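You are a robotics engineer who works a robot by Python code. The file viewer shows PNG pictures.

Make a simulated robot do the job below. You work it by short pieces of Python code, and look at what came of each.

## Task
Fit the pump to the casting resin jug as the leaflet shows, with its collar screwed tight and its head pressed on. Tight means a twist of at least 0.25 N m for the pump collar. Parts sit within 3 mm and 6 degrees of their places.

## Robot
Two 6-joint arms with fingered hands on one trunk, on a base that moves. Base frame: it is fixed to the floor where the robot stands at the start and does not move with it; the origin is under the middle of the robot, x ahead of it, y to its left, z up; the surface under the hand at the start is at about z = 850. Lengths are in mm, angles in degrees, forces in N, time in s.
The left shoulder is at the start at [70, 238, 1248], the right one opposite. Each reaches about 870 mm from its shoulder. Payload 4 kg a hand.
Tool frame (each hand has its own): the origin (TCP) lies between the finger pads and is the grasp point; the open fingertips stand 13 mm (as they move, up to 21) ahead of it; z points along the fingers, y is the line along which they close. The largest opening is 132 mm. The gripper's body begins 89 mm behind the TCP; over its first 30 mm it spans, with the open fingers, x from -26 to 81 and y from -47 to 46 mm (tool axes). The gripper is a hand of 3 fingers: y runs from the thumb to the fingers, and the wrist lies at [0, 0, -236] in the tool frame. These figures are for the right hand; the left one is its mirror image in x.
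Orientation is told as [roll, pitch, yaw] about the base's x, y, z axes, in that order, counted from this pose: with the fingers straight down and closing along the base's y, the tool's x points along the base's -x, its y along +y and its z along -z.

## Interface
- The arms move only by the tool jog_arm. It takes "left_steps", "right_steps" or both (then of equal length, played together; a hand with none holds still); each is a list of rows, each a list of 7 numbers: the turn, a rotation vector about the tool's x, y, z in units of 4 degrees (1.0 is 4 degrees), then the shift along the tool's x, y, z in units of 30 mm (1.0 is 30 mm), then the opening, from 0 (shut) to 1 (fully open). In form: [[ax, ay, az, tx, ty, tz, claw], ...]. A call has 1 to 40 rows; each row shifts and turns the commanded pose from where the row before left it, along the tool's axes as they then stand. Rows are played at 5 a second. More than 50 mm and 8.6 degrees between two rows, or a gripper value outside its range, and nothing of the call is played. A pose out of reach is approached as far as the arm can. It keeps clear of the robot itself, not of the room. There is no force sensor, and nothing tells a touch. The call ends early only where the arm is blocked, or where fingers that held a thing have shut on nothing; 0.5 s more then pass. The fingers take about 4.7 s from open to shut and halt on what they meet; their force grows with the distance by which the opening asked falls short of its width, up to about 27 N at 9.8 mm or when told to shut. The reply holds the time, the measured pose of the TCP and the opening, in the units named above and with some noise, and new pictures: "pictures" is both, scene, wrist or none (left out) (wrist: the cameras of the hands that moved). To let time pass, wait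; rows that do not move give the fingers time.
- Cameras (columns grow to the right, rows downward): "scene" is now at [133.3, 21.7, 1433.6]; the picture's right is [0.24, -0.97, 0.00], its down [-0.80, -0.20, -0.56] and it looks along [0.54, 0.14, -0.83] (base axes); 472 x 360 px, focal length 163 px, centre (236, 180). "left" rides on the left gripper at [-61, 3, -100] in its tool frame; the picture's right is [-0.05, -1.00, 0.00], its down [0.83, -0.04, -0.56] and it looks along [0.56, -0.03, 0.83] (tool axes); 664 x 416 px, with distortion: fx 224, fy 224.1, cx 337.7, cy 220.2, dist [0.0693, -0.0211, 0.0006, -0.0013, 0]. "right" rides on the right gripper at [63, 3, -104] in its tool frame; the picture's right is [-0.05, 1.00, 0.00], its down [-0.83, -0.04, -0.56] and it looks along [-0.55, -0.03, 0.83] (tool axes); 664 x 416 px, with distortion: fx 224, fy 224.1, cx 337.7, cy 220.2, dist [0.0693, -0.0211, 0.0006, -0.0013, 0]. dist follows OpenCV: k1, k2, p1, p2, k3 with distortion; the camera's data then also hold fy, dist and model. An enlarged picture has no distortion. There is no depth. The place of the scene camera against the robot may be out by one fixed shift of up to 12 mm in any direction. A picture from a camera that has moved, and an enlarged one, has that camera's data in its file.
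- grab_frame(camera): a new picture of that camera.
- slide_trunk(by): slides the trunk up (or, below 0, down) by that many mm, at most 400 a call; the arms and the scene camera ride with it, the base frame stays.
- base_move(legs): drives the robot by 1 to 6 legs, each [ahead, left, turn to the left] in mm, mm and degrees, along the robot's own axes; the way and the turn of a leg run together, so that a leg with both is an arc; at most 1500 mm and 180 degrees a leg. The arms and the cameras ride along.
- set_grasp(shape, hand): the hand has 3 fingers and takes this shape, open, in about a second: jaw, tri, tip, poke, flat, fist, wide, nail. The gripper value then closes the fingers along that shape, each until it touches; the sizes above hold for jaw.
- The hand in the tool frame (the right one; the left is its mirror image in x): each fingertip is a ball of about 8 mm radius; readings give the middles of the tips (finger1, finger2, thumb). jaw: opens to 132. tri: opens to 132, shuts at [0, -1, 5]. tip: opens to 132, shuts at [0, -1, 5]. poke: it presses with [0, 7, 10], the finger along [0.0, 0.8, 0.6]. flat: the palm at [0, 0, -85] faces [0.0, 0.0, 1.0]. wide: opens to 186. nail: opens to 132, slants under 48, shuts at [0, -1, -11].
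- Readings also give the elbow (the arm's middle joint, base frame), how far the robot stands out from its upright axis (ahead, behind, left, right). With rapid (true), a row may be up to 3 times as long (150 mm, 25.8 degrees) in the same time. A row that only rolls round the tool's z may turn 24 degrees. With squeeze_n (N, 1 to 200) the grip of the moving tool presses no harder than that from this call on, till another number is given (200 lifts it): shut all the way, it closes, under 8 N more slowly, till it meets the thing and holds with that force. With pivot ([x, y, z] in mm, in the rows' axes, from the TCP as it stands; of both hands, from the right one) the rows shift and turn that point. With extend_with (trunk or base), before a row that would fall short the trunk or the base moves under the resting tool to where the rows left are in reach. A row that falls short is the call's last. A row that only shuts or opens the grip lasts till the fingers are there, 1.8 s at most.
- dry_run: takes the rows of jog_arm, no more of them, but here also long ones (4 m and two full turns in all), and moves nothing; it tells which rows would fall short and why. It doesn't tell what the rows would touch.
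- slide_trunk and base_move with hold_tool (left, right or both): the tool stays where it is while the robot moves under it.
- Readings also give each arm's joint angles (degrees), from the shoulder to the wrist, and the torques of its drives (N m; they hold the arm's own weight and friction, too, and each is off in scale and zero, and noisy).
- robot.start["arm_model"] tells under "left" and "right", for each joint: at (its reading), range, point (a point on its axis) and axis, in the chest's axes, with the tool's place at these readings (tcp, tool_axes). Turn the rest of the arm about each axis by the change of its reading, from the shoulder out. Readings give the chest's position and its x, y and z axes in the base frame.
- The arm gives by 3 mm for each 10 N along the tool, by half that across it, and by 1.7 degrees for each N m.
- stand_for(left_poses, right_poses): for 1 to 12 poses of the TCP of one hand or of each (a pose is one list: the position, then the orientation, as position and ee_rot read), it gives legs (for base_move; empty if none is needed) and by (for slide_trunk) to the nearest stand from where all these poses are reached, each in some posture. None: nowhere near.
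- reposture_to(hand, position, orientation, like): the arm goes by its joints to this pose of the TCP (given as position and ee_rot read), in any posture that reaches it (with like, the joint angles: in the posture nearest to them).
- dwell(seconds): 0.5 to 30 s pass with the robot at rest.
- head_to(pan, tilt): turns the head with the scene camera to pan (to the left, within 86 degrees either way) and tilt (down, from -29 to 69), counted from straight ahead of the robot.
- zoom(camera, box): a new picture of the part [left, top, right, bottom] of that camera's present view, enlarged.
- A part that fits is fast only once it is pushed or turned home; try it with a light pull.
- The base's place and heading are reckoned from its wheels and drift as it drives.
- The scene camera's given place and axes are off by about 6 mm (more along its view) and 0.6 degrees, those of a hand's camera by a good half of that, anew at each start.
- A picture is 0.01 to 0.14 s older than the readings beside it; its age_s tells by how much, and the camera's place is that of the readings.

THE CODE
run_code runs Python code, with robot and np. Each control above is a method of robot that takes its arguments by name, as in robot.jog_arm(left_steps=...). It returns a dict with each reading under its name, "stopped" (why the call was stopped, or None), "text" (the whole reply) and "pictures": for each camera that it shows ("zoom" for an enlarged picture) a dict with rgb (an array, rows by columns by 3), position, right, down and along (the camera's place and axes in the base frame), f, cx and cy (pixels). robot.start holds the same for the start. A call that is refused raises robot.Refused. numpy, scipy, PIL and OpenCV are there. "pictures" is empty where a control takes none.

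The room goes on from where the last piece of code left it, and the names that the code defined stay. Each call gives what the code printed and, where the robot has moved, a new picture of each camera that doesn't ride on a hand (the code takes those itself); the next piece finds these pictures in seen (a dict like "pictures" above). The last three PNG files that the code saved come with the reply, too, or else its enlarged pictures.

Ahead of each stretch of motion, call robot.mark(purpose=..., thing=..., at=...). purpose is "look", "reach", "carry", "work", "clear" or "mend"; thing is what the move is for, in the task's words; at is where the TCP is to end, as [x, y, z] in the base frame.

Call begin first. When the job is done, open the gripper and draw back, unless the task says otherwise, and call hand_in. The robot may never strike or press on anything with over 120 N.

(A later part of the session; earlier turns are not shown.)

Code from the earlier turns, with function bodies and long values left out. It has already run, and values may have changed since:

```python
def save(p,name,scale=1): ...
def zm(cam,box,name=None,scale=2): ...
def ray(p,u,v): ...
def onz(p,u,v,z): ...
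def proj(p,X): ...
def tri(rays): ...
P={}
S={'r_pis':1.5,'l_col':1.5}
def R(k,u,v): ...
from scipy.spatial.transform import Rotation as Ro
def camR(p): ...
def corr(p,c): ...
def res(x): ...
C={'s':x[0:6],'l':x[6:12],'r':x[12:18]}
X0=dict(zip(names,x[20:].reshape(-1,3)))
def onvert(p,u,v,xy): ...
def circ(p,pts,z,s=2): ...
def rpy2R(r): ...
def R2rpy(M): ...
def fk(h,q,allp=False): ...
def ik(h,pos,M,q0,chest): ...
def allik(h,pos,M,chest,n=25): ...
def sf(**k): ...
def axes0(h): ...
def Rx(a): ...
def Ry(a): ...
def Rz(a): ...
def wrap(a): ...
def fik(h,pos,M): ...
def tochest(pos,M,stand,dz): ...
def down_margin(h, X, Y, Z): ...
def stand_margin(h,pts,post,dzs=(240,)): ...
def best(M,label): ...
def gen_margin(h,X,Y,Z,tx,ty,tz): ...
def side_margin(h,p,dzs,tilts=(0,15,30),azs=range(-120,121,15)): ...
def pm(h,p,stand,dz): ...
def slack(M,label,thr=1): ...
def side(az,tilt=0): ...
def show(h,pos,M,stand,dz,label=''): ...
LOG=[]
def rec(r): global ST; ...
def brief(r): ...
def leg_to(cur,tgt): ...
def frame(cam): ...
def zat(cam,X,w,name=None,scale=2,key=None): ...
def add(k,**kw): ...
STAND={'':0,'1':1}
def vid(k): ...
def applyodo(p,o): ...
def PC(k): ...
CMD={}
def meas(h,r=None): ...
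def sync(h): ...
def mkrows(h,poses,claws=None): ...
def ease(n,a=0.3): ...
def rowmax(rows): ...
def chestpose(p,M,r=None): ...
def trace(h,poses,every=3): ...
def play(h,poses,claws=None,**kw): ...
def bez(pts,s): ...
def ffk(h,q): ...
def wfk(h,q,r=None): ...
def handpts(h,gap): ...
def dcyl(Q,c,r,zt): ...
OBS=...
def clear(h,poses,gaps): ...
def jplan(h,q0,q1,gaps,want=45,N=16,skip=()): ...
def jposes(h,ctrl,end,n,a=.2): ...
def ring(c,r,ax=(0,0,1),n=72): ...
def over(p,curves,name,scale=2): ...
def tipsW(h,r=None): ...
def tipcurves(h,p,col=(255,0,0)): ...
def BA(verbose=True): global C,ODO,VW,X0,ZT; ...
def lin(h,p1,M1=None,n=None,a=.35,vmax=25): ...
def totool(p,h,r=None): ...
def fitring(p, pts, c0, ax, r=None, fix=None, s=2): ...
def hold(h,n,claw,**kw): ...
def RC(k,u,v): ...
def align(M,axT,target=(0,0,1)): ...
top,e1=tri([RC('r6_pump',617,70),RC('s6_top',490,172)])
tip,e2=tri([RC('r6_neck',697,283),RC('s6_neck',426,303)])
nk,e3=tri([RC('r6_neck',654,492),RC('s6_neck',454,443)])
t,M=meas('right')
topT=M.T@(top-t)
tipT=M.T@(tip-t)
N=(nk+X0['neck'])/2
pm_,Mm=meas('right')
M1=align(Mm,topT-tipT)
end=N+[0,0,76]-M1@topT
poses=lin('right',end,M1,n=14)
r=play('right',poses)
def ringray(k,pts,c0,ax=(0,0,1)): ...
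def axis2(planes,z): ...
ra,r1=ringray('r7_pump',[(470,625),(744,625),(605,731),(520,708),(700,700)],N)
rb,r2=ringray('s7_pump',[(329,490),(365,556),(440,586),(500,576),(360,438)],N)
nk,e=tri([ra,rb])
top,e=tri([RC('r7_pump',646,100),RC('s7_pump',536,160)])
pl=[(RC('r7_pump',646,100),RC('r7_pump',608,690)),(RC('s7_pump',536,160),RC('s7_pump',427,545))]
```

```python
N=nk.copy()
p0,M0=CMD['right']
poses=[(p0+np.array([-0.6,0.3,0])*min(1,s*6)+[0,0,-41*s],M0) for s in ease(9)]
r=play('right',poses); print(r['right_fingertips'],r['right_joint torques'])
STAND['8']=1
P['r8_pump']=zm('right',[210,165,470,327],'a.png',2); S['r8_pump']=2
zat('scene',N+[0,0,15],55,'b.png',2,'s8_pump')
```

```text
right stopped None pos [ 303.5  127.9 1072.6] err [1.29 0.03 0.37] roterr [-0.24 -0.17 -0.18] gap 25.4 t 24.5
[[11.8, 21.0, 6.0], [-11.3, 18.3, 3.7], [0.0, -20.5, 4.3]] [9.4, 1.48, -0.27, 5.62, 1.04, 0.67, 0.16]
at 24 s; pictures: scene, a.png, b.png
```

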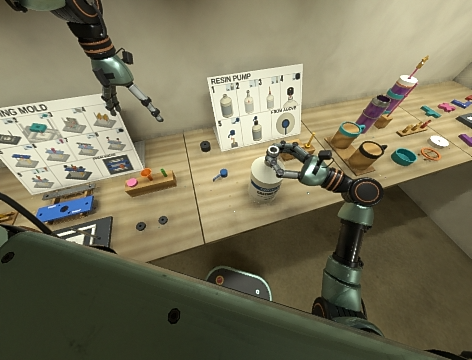

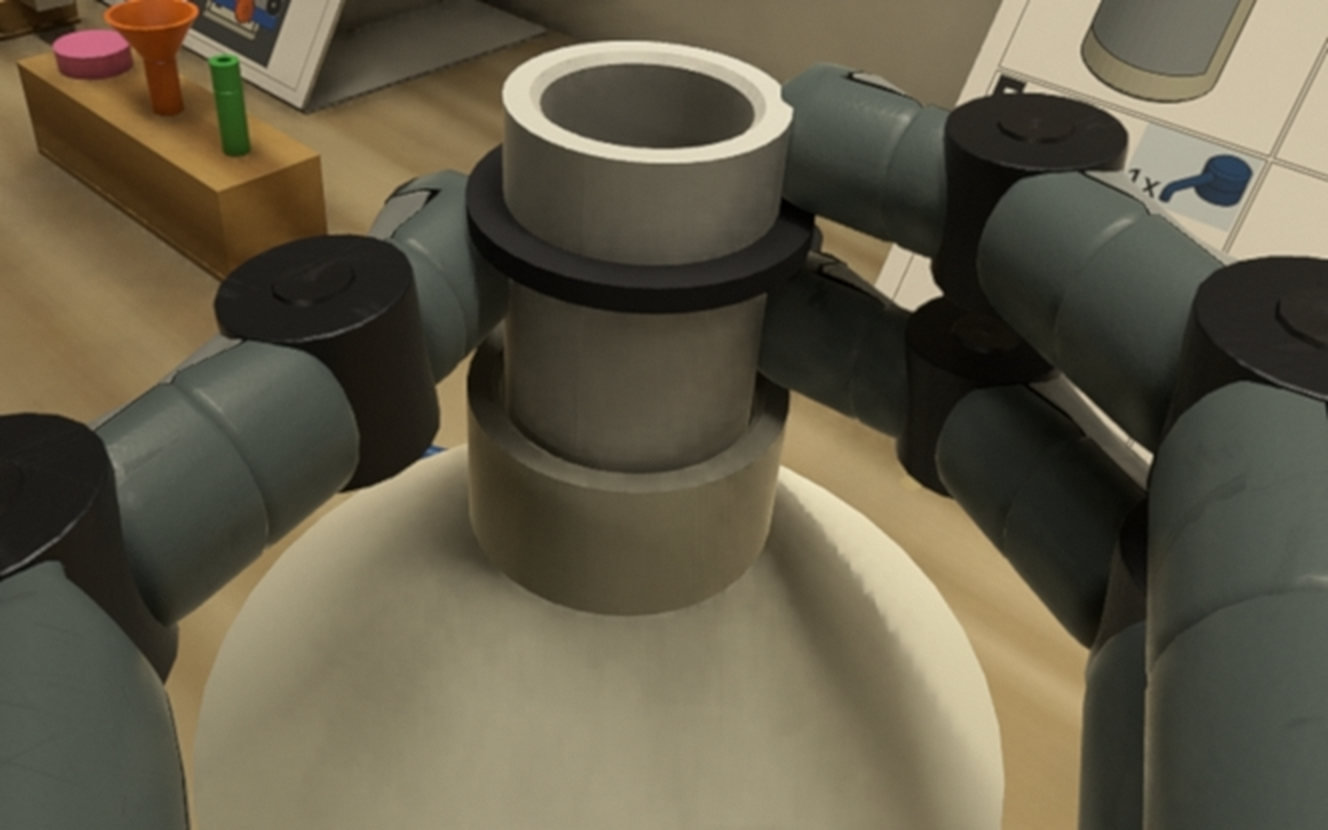

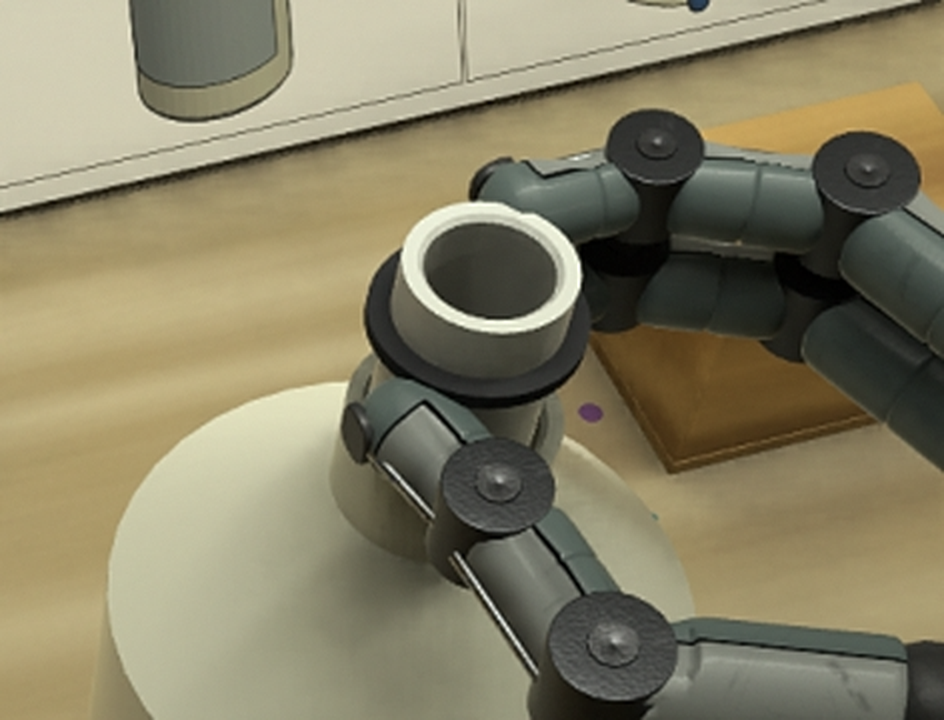

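```python
p0,M0=CMD['right']
gaps=[27,30.2,33.4,36.6,39.8,43,47,52]
poses=[(p0+[0,0,-1.2*min(1,(i+1)/2)]-M0[:,1]*1.2*min(1,max(0,(i-1)/2)),M0) for i in range(len(gaps))]
r=play('right',poses,np.array(gaps)/132); print(r['right_fingertips'])
STAND['9']=1
P['r9_pump']=zm('right',[210,165,470,327],'a.png',2); S['r9_pump']=2
zat('scene',N+[0,0,5],40,'b.png',2,'s9_pump')
```

```text
right stopped None pos [ 303.7  129.2 1072.5] err [2.5  0.69 1.61] roterr [-0.25 -0.16 -0.08] gap 51.0 t 27.4
[[12.3, 33.7, 5.2], [-11.4, 34.0, 4.8], [0.0, -35.3, 3.8]]
at 27 s; pictures: scene, a.png, b.png
```

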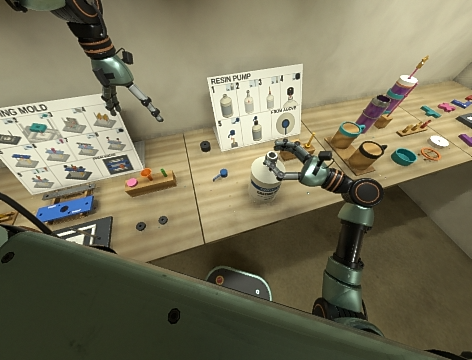

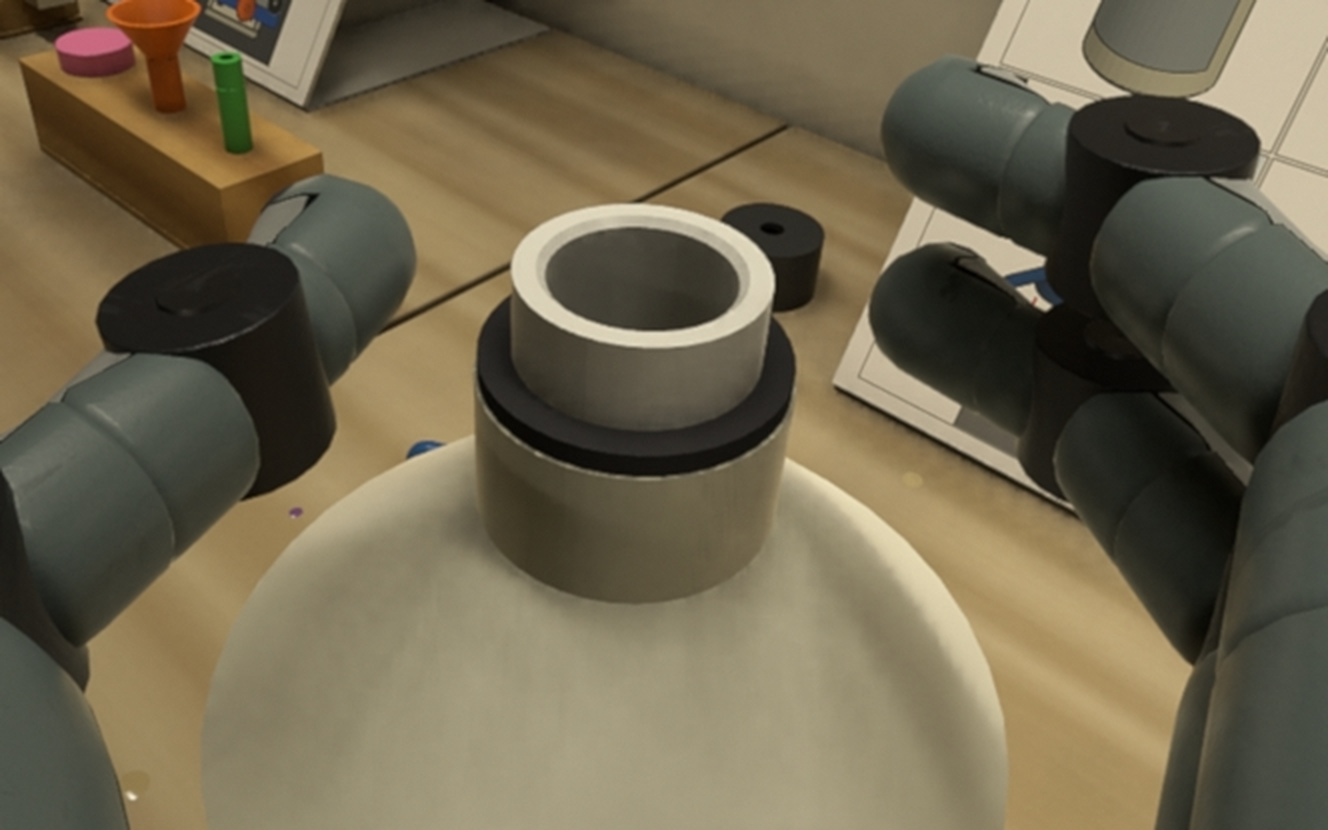

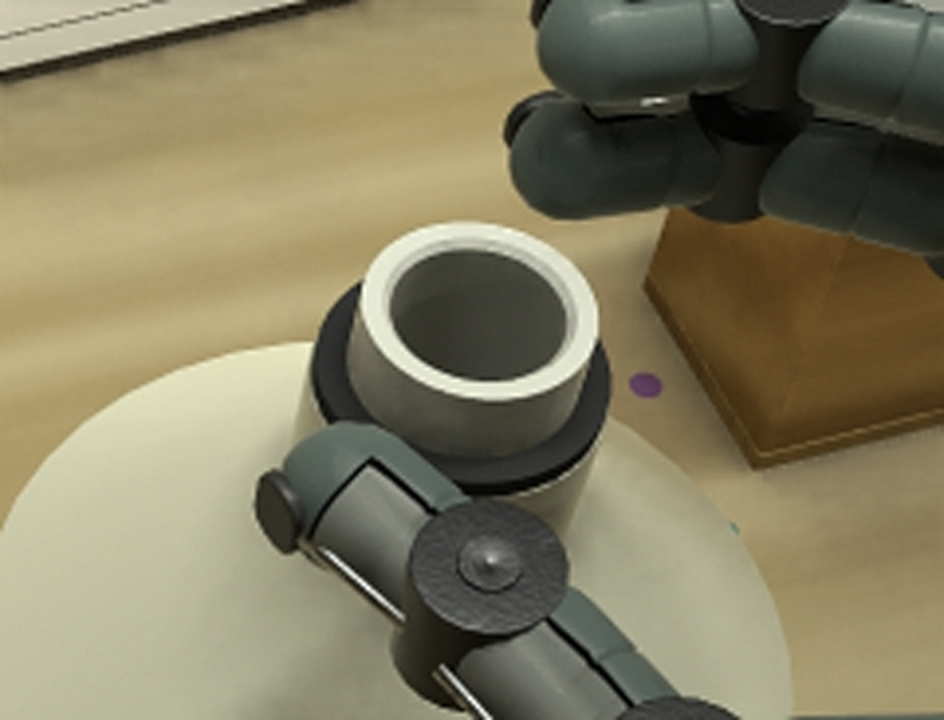

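```python
ra,r1=ringray('r9_pump',[(511,268),(636,204),(775,283),(648,348)],N+[0,0,14])
rb,r2=ringray('s9_pump',[(360,298),(464,222),(599,325),(495,400)],N+[0,0,14])
PT,e=tri([ra,rb]); print('pump top',PT,e,r1,r2)
print('bore',fitring(PC('r9_pump'),[(546,280),(640,226),(739,288)],PT-[0,0,1.5],[0,0,1]),'chamfer',fitring(PC('r9_pump'),[(533,268),(638,214),(754,280),(646,331)],PT,[0,0,1]))
bc=(X0['b_bl']+X0['b_fr'])/2; bu=X0['b_bl']-X0['b_br']; bv=X0['b_bl']-X0['b_fl']; lu,lv=np.linalg.norm(bu),np.linalg.norm(bv); bu/=lu; bv/=lv
def dbox(Q,c,zt): return np.linalg.norm(np.stack([np.maximum(np.abs((Q-c)@bu)-lu/2,0),np.maximum(np.abs((Q-c)@bv)-lv/2,0),np.maximum(Q[:,2]-zt,0)]),axis=0)
OBS.pop('pump'); OBS['block']=lambda Q:np.minimum(dbox(Q,bc,924),dbox(Q,bc-lu*bu,884))
OBS['jug']=lambda Q:np.minimum.reduce([dcyl(Q,N,56,1000),dcyl(Q,N,38,1020),dcyl(Q,N,19,1057),dcyl(Q,N,14.5,1068)])
OBS['piston']=lambda Q:dcyl(Q,X0['pistop'],5,964)
pm_,Mm=meas('right'); CMD['right']=(CMD['right'][0]+[1.5,0.5,0.9],CMD['right'][1])
p0,M0=CMD['right']; M1=side(25); G=np.array([517.4,-93.3,943])-M1@[0,0,4.4]; pre=G-40*M1[:,2]
rv=Ro.from_matrix(M1@M0.T).as_rotvec()
poses=[(bez([p0,p0-150*M0[:,2],pre-75*M1[:,2]+[0,0,12],pre],s),Ro.from_rotvec(rv*s).as_matrix()@M0) for s in ease(18)]
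claws=np.interp(np.arange(18),[0,8,16],[52,52,30])/132
trace('right',poses); print(clear('right',poses[3:],claws[3:]*132),clear('right',[(G,M1)],30))
rows=mkrows('right',poses,claws); print(rowmax(rows)); print(robot.dry_run(right_steps=rows)['text'])
```

```text
pump top [ 305.04  131.14 1067.66] [0.2138373789672695, 0.21383737896704688] 14.809423407371803 14.675448561710954
bore (array([ 305.34,  131.9 , 1066.16]), 11.038872790055429) chamfer (array([ 304.91,  131.13, 1067.66]), 12.31514409043364)
0 [ 301.  126. 1072.] [  4.  -0. 118.  81. -75.  26.] margin 23 step 1
3 [ 285.   84. 1067.] [ -0.  12. 121.  90. -66.  27.] margin 23 step 6
6 [ 299.    0. 1039.] [ -2.  28. 113. 106. -53.  18.] margin 31 step 5
9 [357. -72. 997.] [  5.  26.  95. 110. -52.  10.] margin 49 step 6
12 [ 430. -113.  959.] [ 16.  19.  76. 107. -51.   3.] margin 42 step 6
15 [ 471. -114.  944.] [ 21.  15.  69. 103. -46.   0.] margin 38 step 1
17 [ 477. -112.  943.] [ 22.  14.  68. 103. -45.   0.] margin 37 step 0
min margin 22.77783692839955
{'jug': (23, 0), 'piston': (33, 14), 'mugs': (64, 11), 'leaflet': (164, 14), 'bench': (46, 13), 'block': (30, 14)} {'jug': (186, 0), 'piston': (10, 0), 'mugs': (69, 0), 'leaflet': (129, 0), 'bench': (46, 0), 'block': (21, 0)}
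(np.float64(2.647618233520292), np.float64(34.619311751260874))
every row is in reach
right fingertips at the last pose, as now bent (base frame): [[497.0, -142.0, 957.0], [497.0, -142.0, 933.0], [467.0, -80.0, 944.0]]
at 27 s; pictures: scene
```

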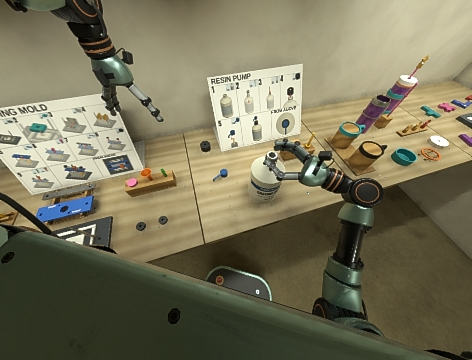

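```python
robot.mark(purpose='reach',thing='piston',at=G.tolist())
r=play('right',poses,claws); print(r['right_fingertips'])
STAND['10']=1; T=X0['pistop']
zat('right',T-[0,0,35],220,None,2,'r10_pis'); p=PC('r10_pis')
cur=[(ring(T,3.7),(0,255,0)),(ring(T-[0,0,70],10.6),(0,255,0))]
over(p,tipcurves('right',p)+cur,'a.png')
zat('scene',T-[10,0,30],40,None,2,'s10_pis'); p=PC('s10_pis'); over(p,tipcurves('right',p)+cur,'b.png')
```

```text
right stopped None pos [ 479.1 -113.5  944.9] err [ 1.94 -1.44  1.9 ] roterr [-0.32 -0.24  0.3 ] gap 28.8 t 31.4
[[11.8, 21.5, 4.6], [-12.5, 23.2, 4.7], [-0.2, -22.7, 3.4]]
at 31 s; pictures: scene, a.png, b.png
```

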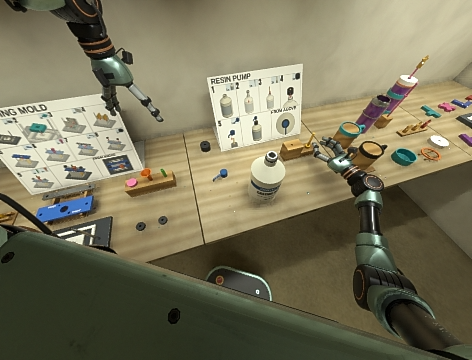

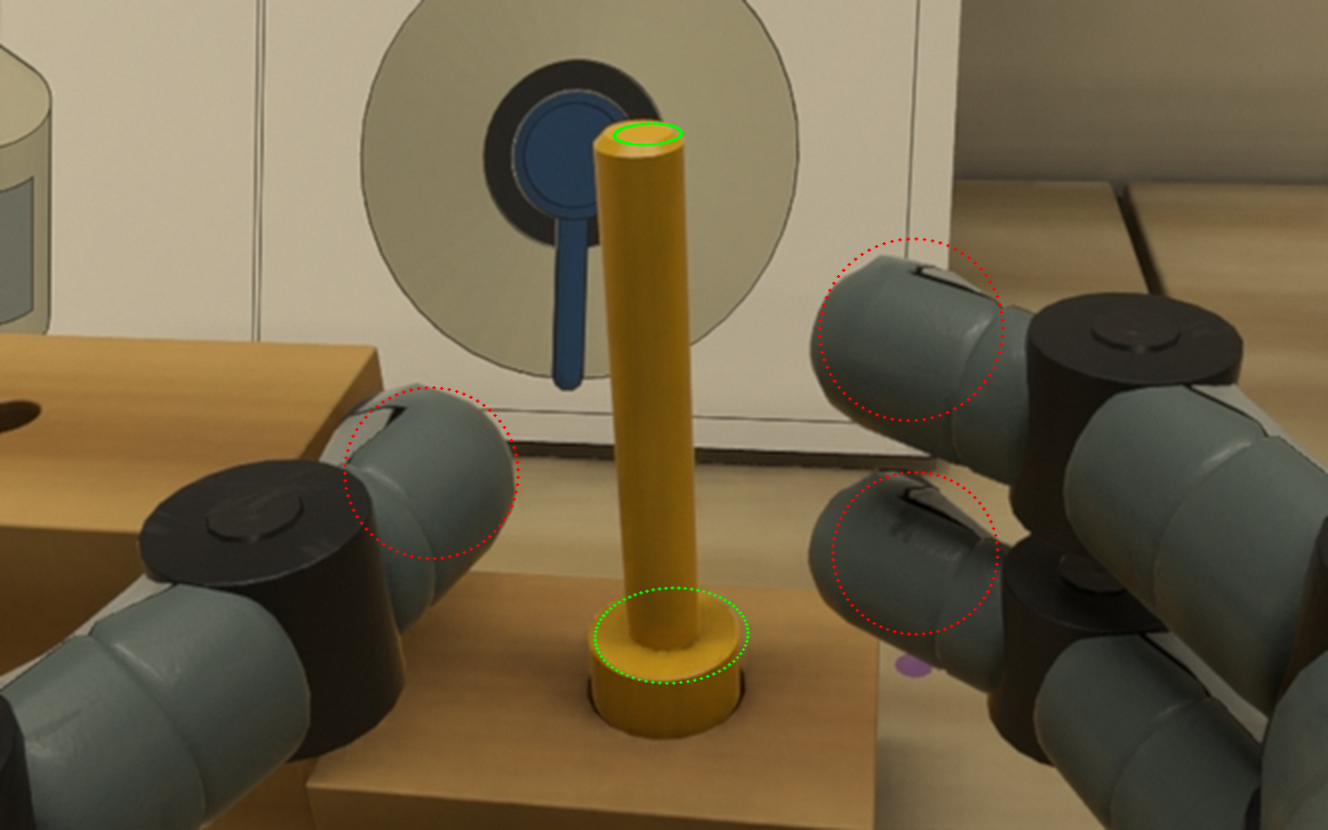

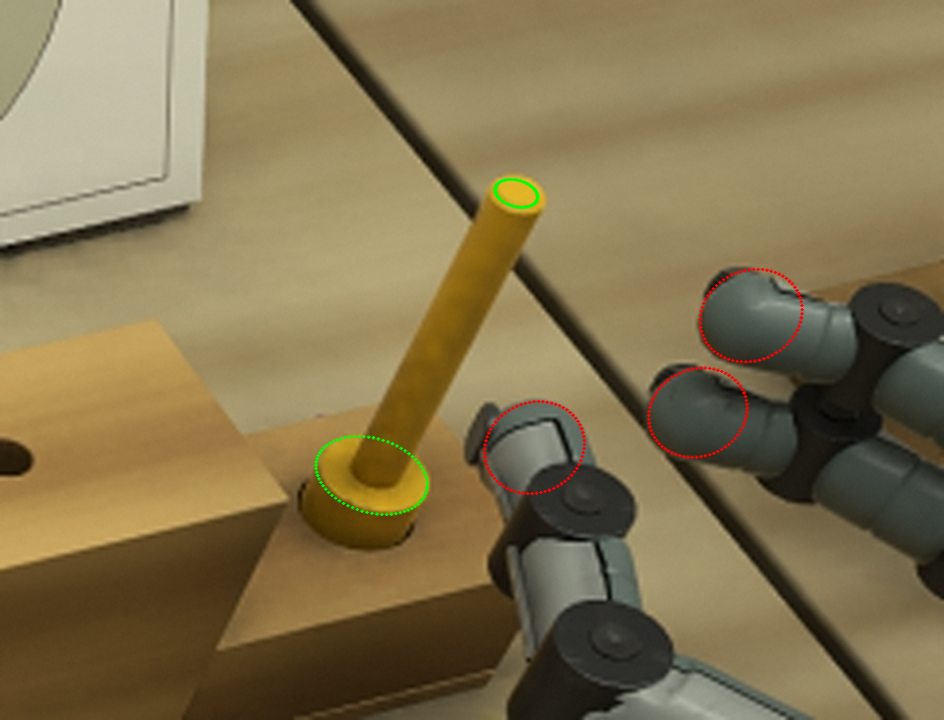

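```python
top,e1=tri([RC('r10_pis',639,131),RC('s10_pis',516,191)]); dsc,e2=tri([RC('r10_pis',666,636),RC('s10_pis',373,474)])
t,M=meas('right'); print(top,e1,dsc,e2,M.T@(top-t),M.T@(dsc-t))
CMD['right']=(t,Ro.from_matrix([M,CMD['right'][1]]).mean().as_matrix())
ax=top+(dsc-top)*20/70
G=ax-M1@[0,0,4.2]
r=play('right',lin('right',G,M1,6),np.linspace(28,20,6)/132); print(r['right_fingertips'])
STAND['11']=1
zat('right',T-[0,0,35],240,None,2,'r11_pis'); p=PC('r11_pis'); over(p,tipcurves('right',p)+cur,'a.png')
zat('scene',T-[0,0,30],36,None,2,'s11_pis'); p=PC('s11_pis'); over(p,tipcurves('right',p)+cur,'b.png')
```

```text
[516.92 -92.61 963.86] [0.2630673854446818, 0.2630673854448785] [516.55 -93.02 893.79] [0.41289415819094655, 0.41289415819101655] [18.91 -2.59 43.15] [-51.16  -2.86  42.53]
right stopped None pos [511.7 -92.8 944.1] err [-1.31  1.7   0.26] roterr [-0.11 -0.28 -0.  ] gap 19.5 t 33.1
[[12.0, 16.2, 4.6], [-12.3, 15.7, 4.8], [-0.5, -15.9, 3.6]]
at 33 s; pictures: scene, a.png, b.png
```

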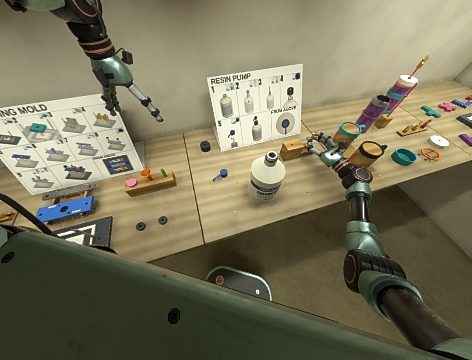

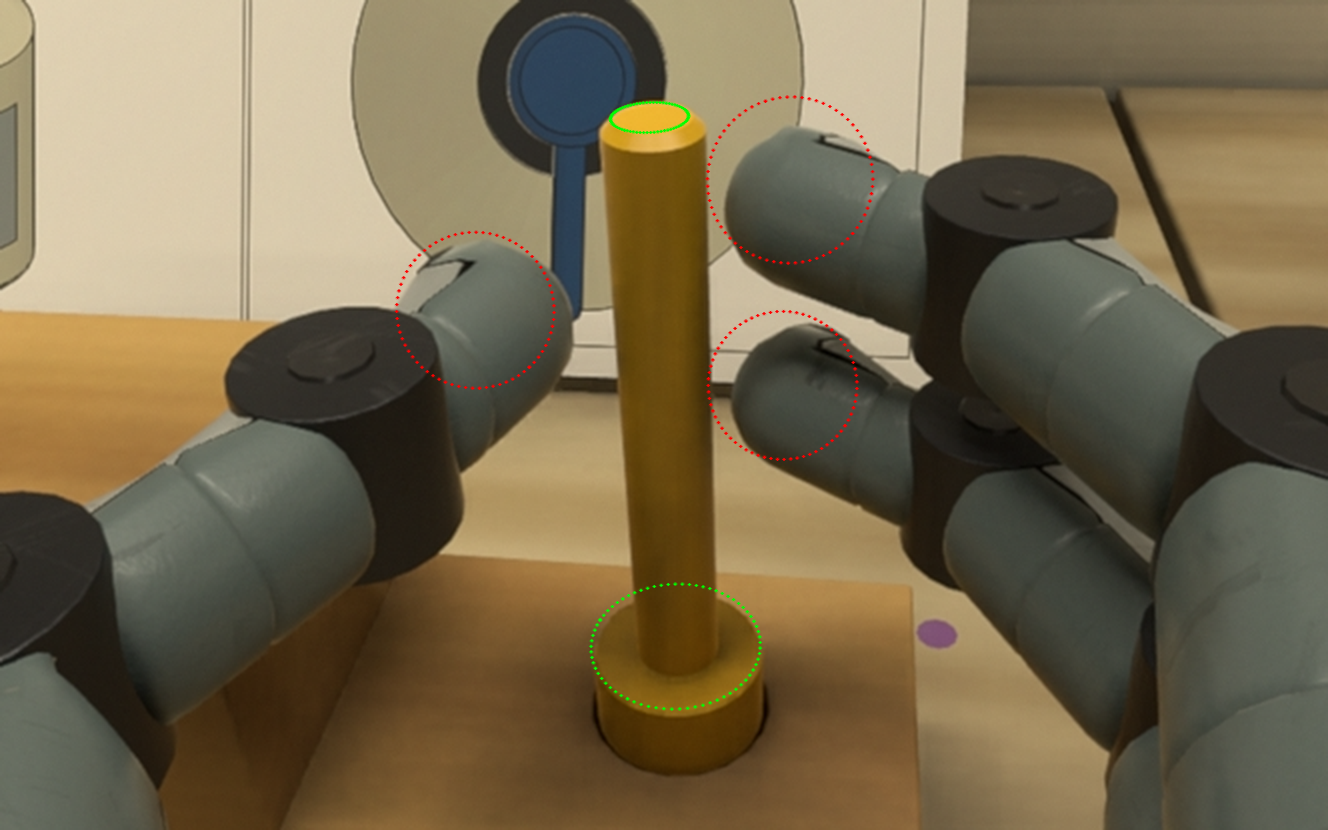

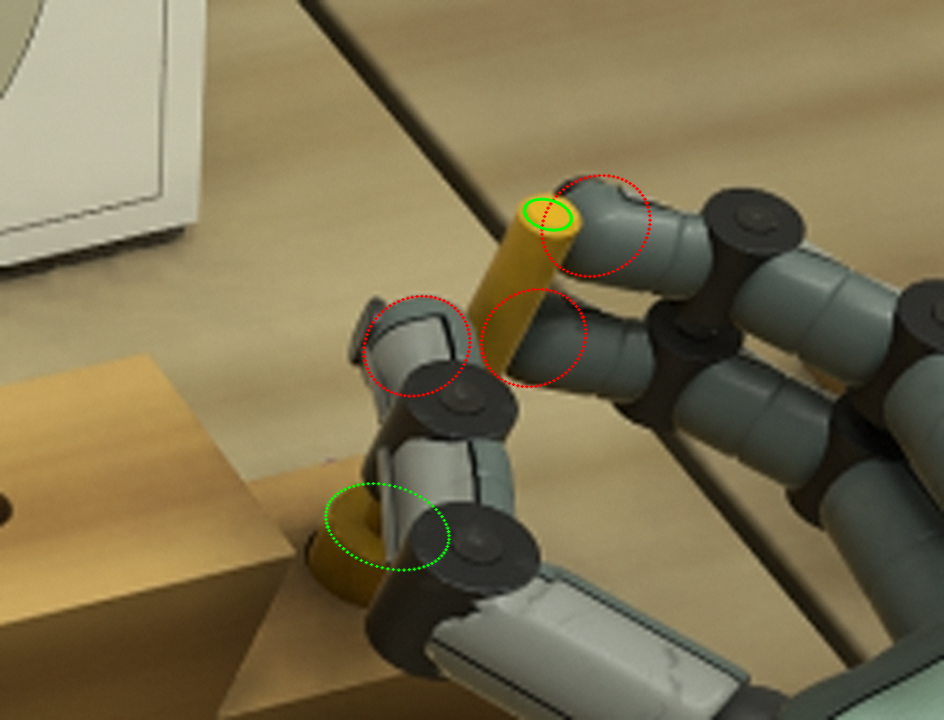

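```python
g=robot.grab_frame(camera='right'); print(g.keys())
def camtool(h,keys,rs):
    ps=[];Ms=[]
    for k,r_ in zip(keys,rs):
        t,M=meas(h,r_); ps.append(M.T@(P[k]['position']-t)); Ms.append(M.T@camR(P[k]))
    return np.array(ps),Ms
ks=['r2_pump','r3_pump','r4_pump','r5_pump','r6_pump','r7_pump','r8_pump','r9_pump','r10_pis','r11_pis']
ps,Ms=camtool('right',ks,LOG[1:]); print(ps); Mm=Ro.from_matrix(Ms).mean(); print(np.degrees((Ro.from_matrix(Ms)*Mm.inv()).as_rotvec())); print(ps.mean(0),Mm.as_matrix().T.round(4).tolist())
for i in range(3):
    g=robot.grab_frame(camera='right'); print(g['pictures']['right']['position'],g.get('right_position'),g.get('right_ee_rot'))
```

```text
dict_keys(['stopped', 'text', 'taken', 'pictures'])
[[  65.74    2.82 -103.32]
 [  63.16    3.21 -102.88]
 [  63.08    3.11 -102.96]
 [  64.37    2.86 -102.64]
 [  62.51    3.68 -102.84]
 [  63.17    3.22 -104.15]
 [  63.33    2.62 -102.9 ]
 [  62.9     2.76 -105.74]
 [  62.95    1.36 -102.99]
 [  62.56    4.7  -104.25]]
[[-0.1  -0.07 -0.05]
 [ 0.05 -0.02 -0.03]
 [-0.06 -0.    0.06]
 [ 0.03 -0.03  0.07]
 [ 0.1  -0.11 -0.04]
 [-0.21  0.03 -0.03]
 [ 0.14  0.03  0.14]
 [-0.    0.13  0.1 ]
 [ 0.04  0.05 -0.15]
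 [ 0.02 -0.02 -0.06]]
[  63.38    3.03 -103.47] [[-0.0516, 0.9987, -0.0004], [-0.8303, -0.0432, -0.5556], [-0.5549, -0.0283, 0.8314]]
[ 418.9 -141.  1006.3] None None
[ 418.9 -141.  1006.3] None None
[ 418.9 -141.  1006.3] None None
at 33 s; pictures: none, as the robot has not moved
```

```python
CT={'right':(np.array([63.2,3.0,-103.6]),Mm.as_matrix())}
def PT_(k,h):
    q=dict(P[k]); q['position']=CT[h][0]; q['right'],q['down'],q['along']=CT[h][1].T; return corr(q,C[h[0]])
def toolfrom(k,h):
    M=camR(P[k])@CT[h][1].T; return P[k]['position']-M@CT[h][0],M
pt=PT_('r11_pis','right')
t,M=toolfrom('r11_pis','right'); print(t)
top,e1=tri([RC('r11_pis',652,118),RC('s11_pis',548,213)]); print(top,e1,M.T@(top-t))
# stem of known length 70, parallel to tool x
o,d1=ray(pt,652/2,118/2); _,d2=ray(pt,678/2,652/2)
sol_=np.linalg.lstsq(np.stack([d1,-d2],1),M.T@np.array([0.3,0.3,70]),rcond=None)[0]; print(o+sol_[0]*d1,o+sol_[1]*d2)
for nm,(u,v),x in (('f1',(806,205),12),('f2',(805,397),-12),('th',(490,326),0)):
    o,d=ray(pt,u/2,v/2); print(nm,o+d*(x-o[0])/d[0])
```

```text
[511.82 -94.65 943.43]
[517.82 -93.39 963.05] [0.10140721486126952, 0.10140721486122295] [19.6   1.49  6.03]
[20.32  1.47  4.06] [-49.68   1.17   3.43]
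f1 [12.   15.67  1.22]
f2 [-12.    16.24   3.63]
th [  0.   -15.91   1.42]
at 33 s; pictures: none, as the robot has not moved
```

```python
p0,M0=CMD['right']; p1=p0+M0@[0,1.3,1.3]
r=play('right',[(p1,M0)]*5,np.array([20,15,9,4,4])/132,squeeze_n=200); print(r['right_fingertips'])
STAND['12']=1
zat('right',T-[0,0,35],240,'a.png',2,'r12_pis')
zat('scene',T-[0,0,30],36,'b.png',2,'s12_pis')
```

```text
right stopped None pos [514.6 -94.8 944. ] err [-0.13  0.33  0.16] roterr [-0.11 -0.28  0.  ] gap 11.4 t 35.1
[[12.1, 10.7, 3.8], [-11.8, 11.1, 3.7], [-0.3, -9.8, 2.2]]
at 35 s; pictures: scene, a.png, b.png
```

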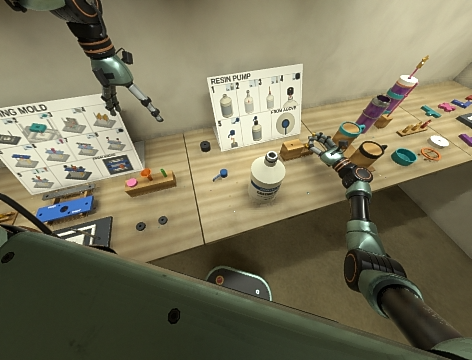

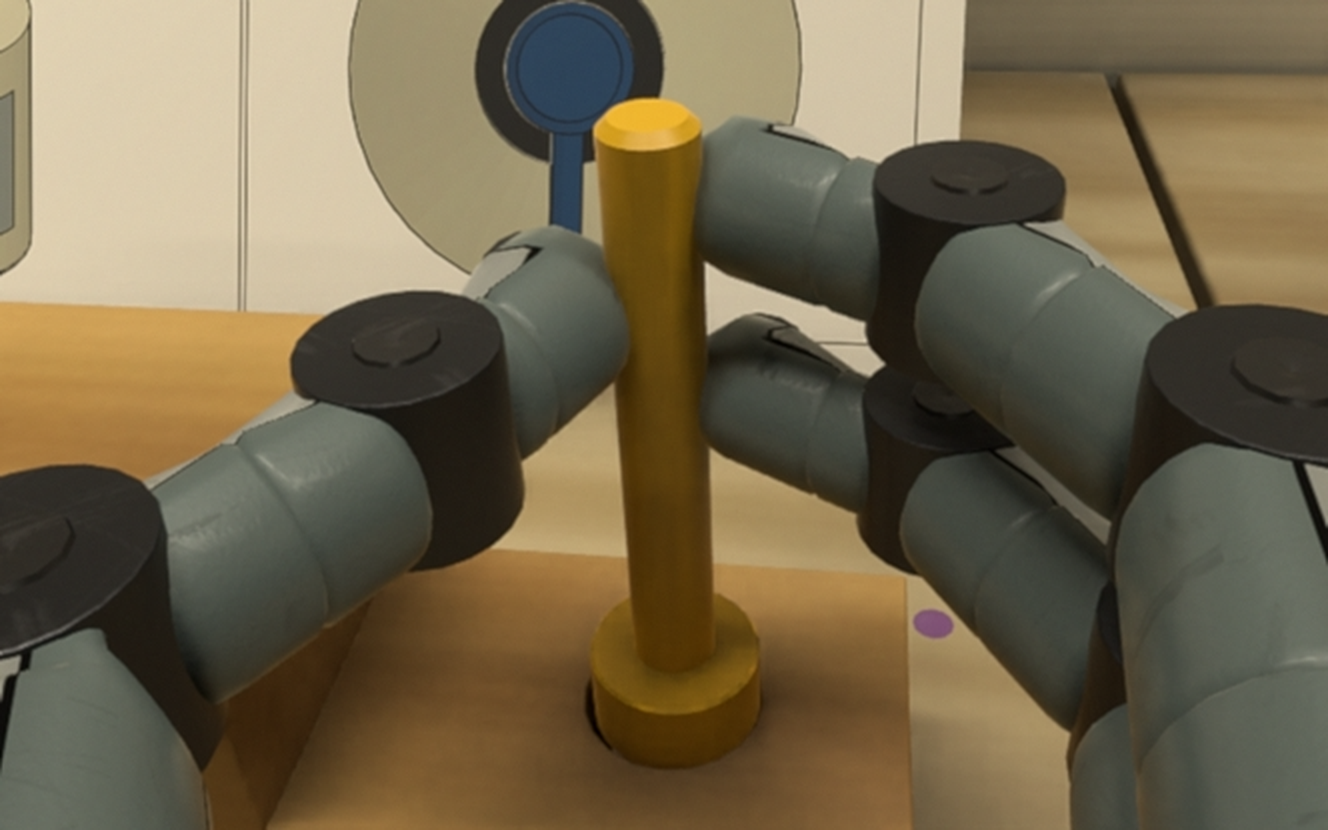

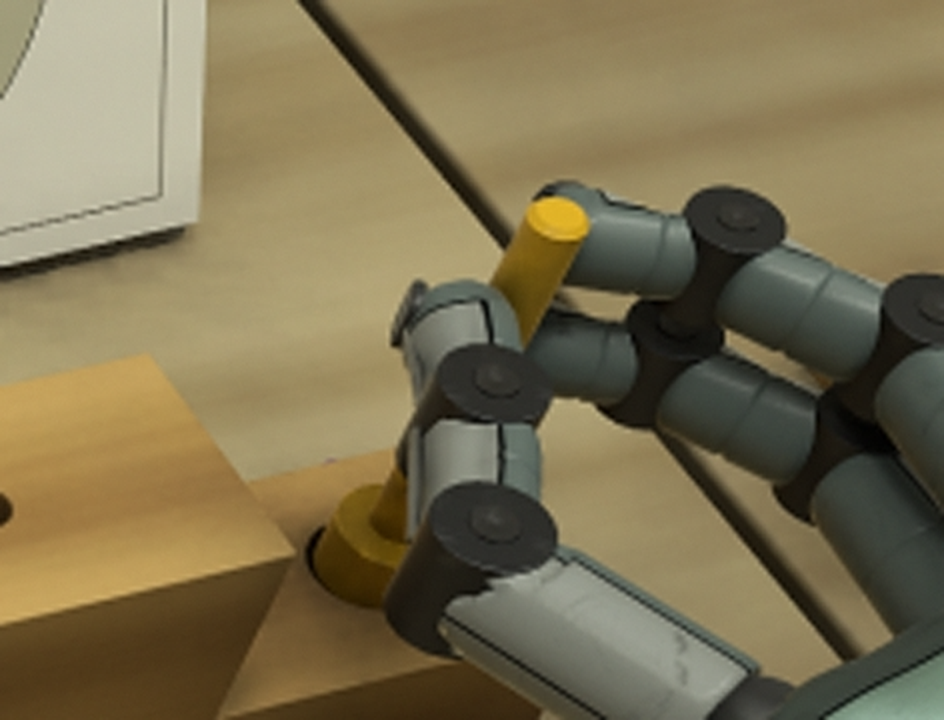

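```python
robot.mark(purpose='carry',thing='piston',at=[303,128,1098])
p0,M0=CMD['right']
r=play('right',[(p0-M0[:,1]*0.7*min(1,s*10)+[0,0,85*s],M0) for s in ease(9)]); print(r['right_fingertips'])
STAND['13']=1; t,M=meas('right')
P['r13_pis']=zm('right',[200,160,480,335],'a.png',2); S['r13_pis']=2
zat('scene',t-[0,0,35],40,'b.png',2,'s13_pis')
```

```text
right stopped None pos [ 513.9  -93.8 1028.5] err [-0.54  0.7  -0.34] roterr [-0.15 -0.26  0.1 ] gap 10.2 t 37.2
[[12.2, 10.5, 4.2], [-12.6, 9.8, 3.7], [-0.6, -10.8, 3.2]]
at 37 s; pictures: scene, a.png, b.png
```

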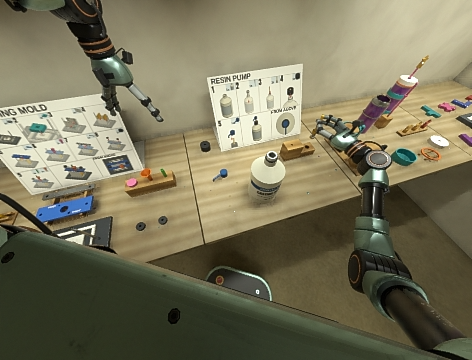

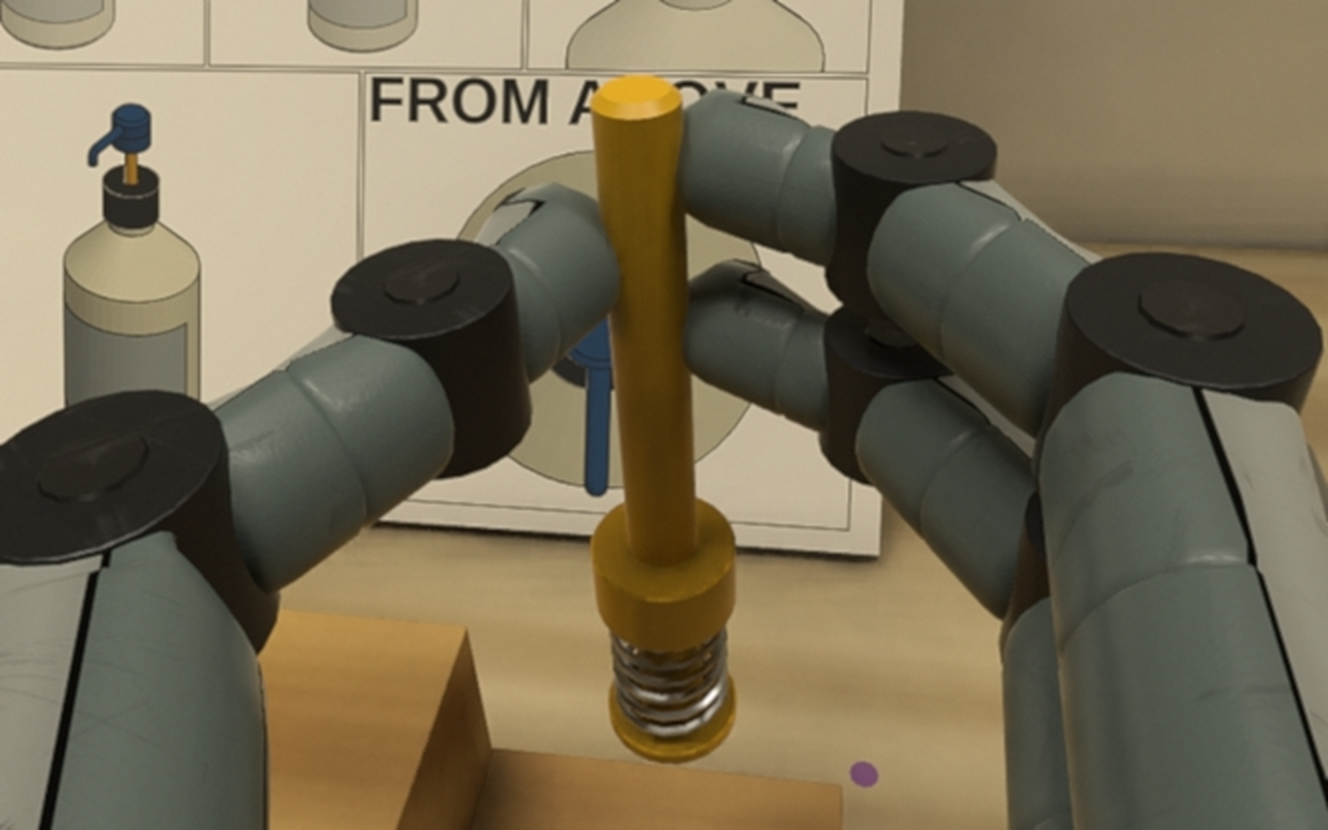

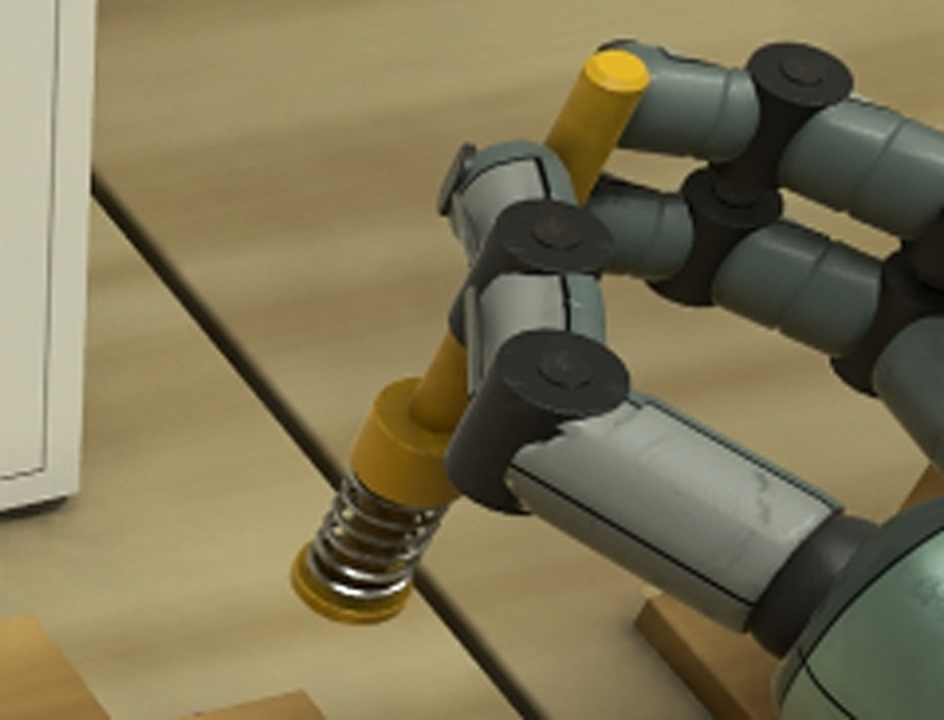

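```python
top,e1=tri([RC('r13_pis',637,90),RC('s13_pis',617,68)]); ft,e2=tri([RC('r13_pis',673,708),RC('s13_pis',350,587)])
t,M=toolfrom('r13_pis','right'); topT=M.T@(top-t); ftT=M.T@(ft-t); print(topT,e1,ftT,e2,np.linalg.norm(top-ft))
CMD['right']=((t+meas('right')[0])/2,M)
p0,M0=CMD['right']; M1=align(side(58),topT-ftT); end=PT+[0,0,7]-M1@ftT; print(end)
rv=Ro.from_matrix(M1@M0.T).as_rotvec()
poses=[(bez([p0,p0+[-20,15,110],end+[35,-35,55],end],s),Ro.from_rotvec(rv*s).as_matrix()@M0) for s in ease(18)]
print([np.round(p+M@ftT-PT).tolist() for p,M in poses]); trace('right',poses,6)
r=play('right',poses); print(r['right_fingertips'])
STAND['14']=1
P['r14_pis']=zm('right',[190,165,490,352],'a.png',2); S['r14_pis']=2
zat('right',PT+[0,0,8],100,'b.png',2,'r14_ft')
zat('scene',PT+[0,0,15],32,'c.png',2,'s14_ft')
zat('scene',PT+[0,0,60],70,None,2,'s14_pis')
```

```text
[19.12  0.07  3.22] [0.20641299551248535, 0.2064129955125451] [-88.8   -0.05   3.01] [0.10904012925917818, 0.10904012925915019] 107.91981246865319
[ 303.31  128.47 1163.45]
[[211.0, -224.0, -125.0], [210.0, -222.0, -118.0], [206.0, -219.0, -106.0], [199.0, -212.0, -90.0], [188.0, -201.0, -70.0], [172.0, -185.0, -49.0], [154.0, -165.0, -30.0], [133.0, -143.0, -13.0], [112.0, -119.0, 2.0], [90.0, -96.0, 13.0], [68.0, -73.0, 20.0], [48.0, -51.0, 24.0], [30.0, -32.0, 24.0], [17.0, -18.0, 21.0], [9.0, -9.0, 16.0], [3.0, -3.0, 12.0], [1.0, -1.0, 8.0], [0.0, 0.0, 7.0]]
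0 [ 513.  -94. 1032.] [ 28.  11.  76.  87. -45.  19.] margin 34 step 1
6 [ 456.  -35. 1127.] [ 26.  13.  96.  80. -57.  39.] margin 36 step 6
12 [ 333.   97. 1181.] [ 18.   4. 123.  75. -74.  54.] margin 21 step 3
17 [ 303.  128. 1163.] [ 14.  -1. 125.  77. -79.  50.] margin 19 step 0
min margin 18.959933068409484
right stopped None pos [ 303.7  129.6 1163. ] err [ 0.39  1.13 -0.45] roterr [-0.1   0.31  0.1 ] gap 10.2 t 41.1
[[12.2, 10.5, 4.2], [-12.6, 9.8, 3.7], [-0.6, -10.8, 3.2]]
at 41 s; pictures: scene, a.png, b.png, c.png
```

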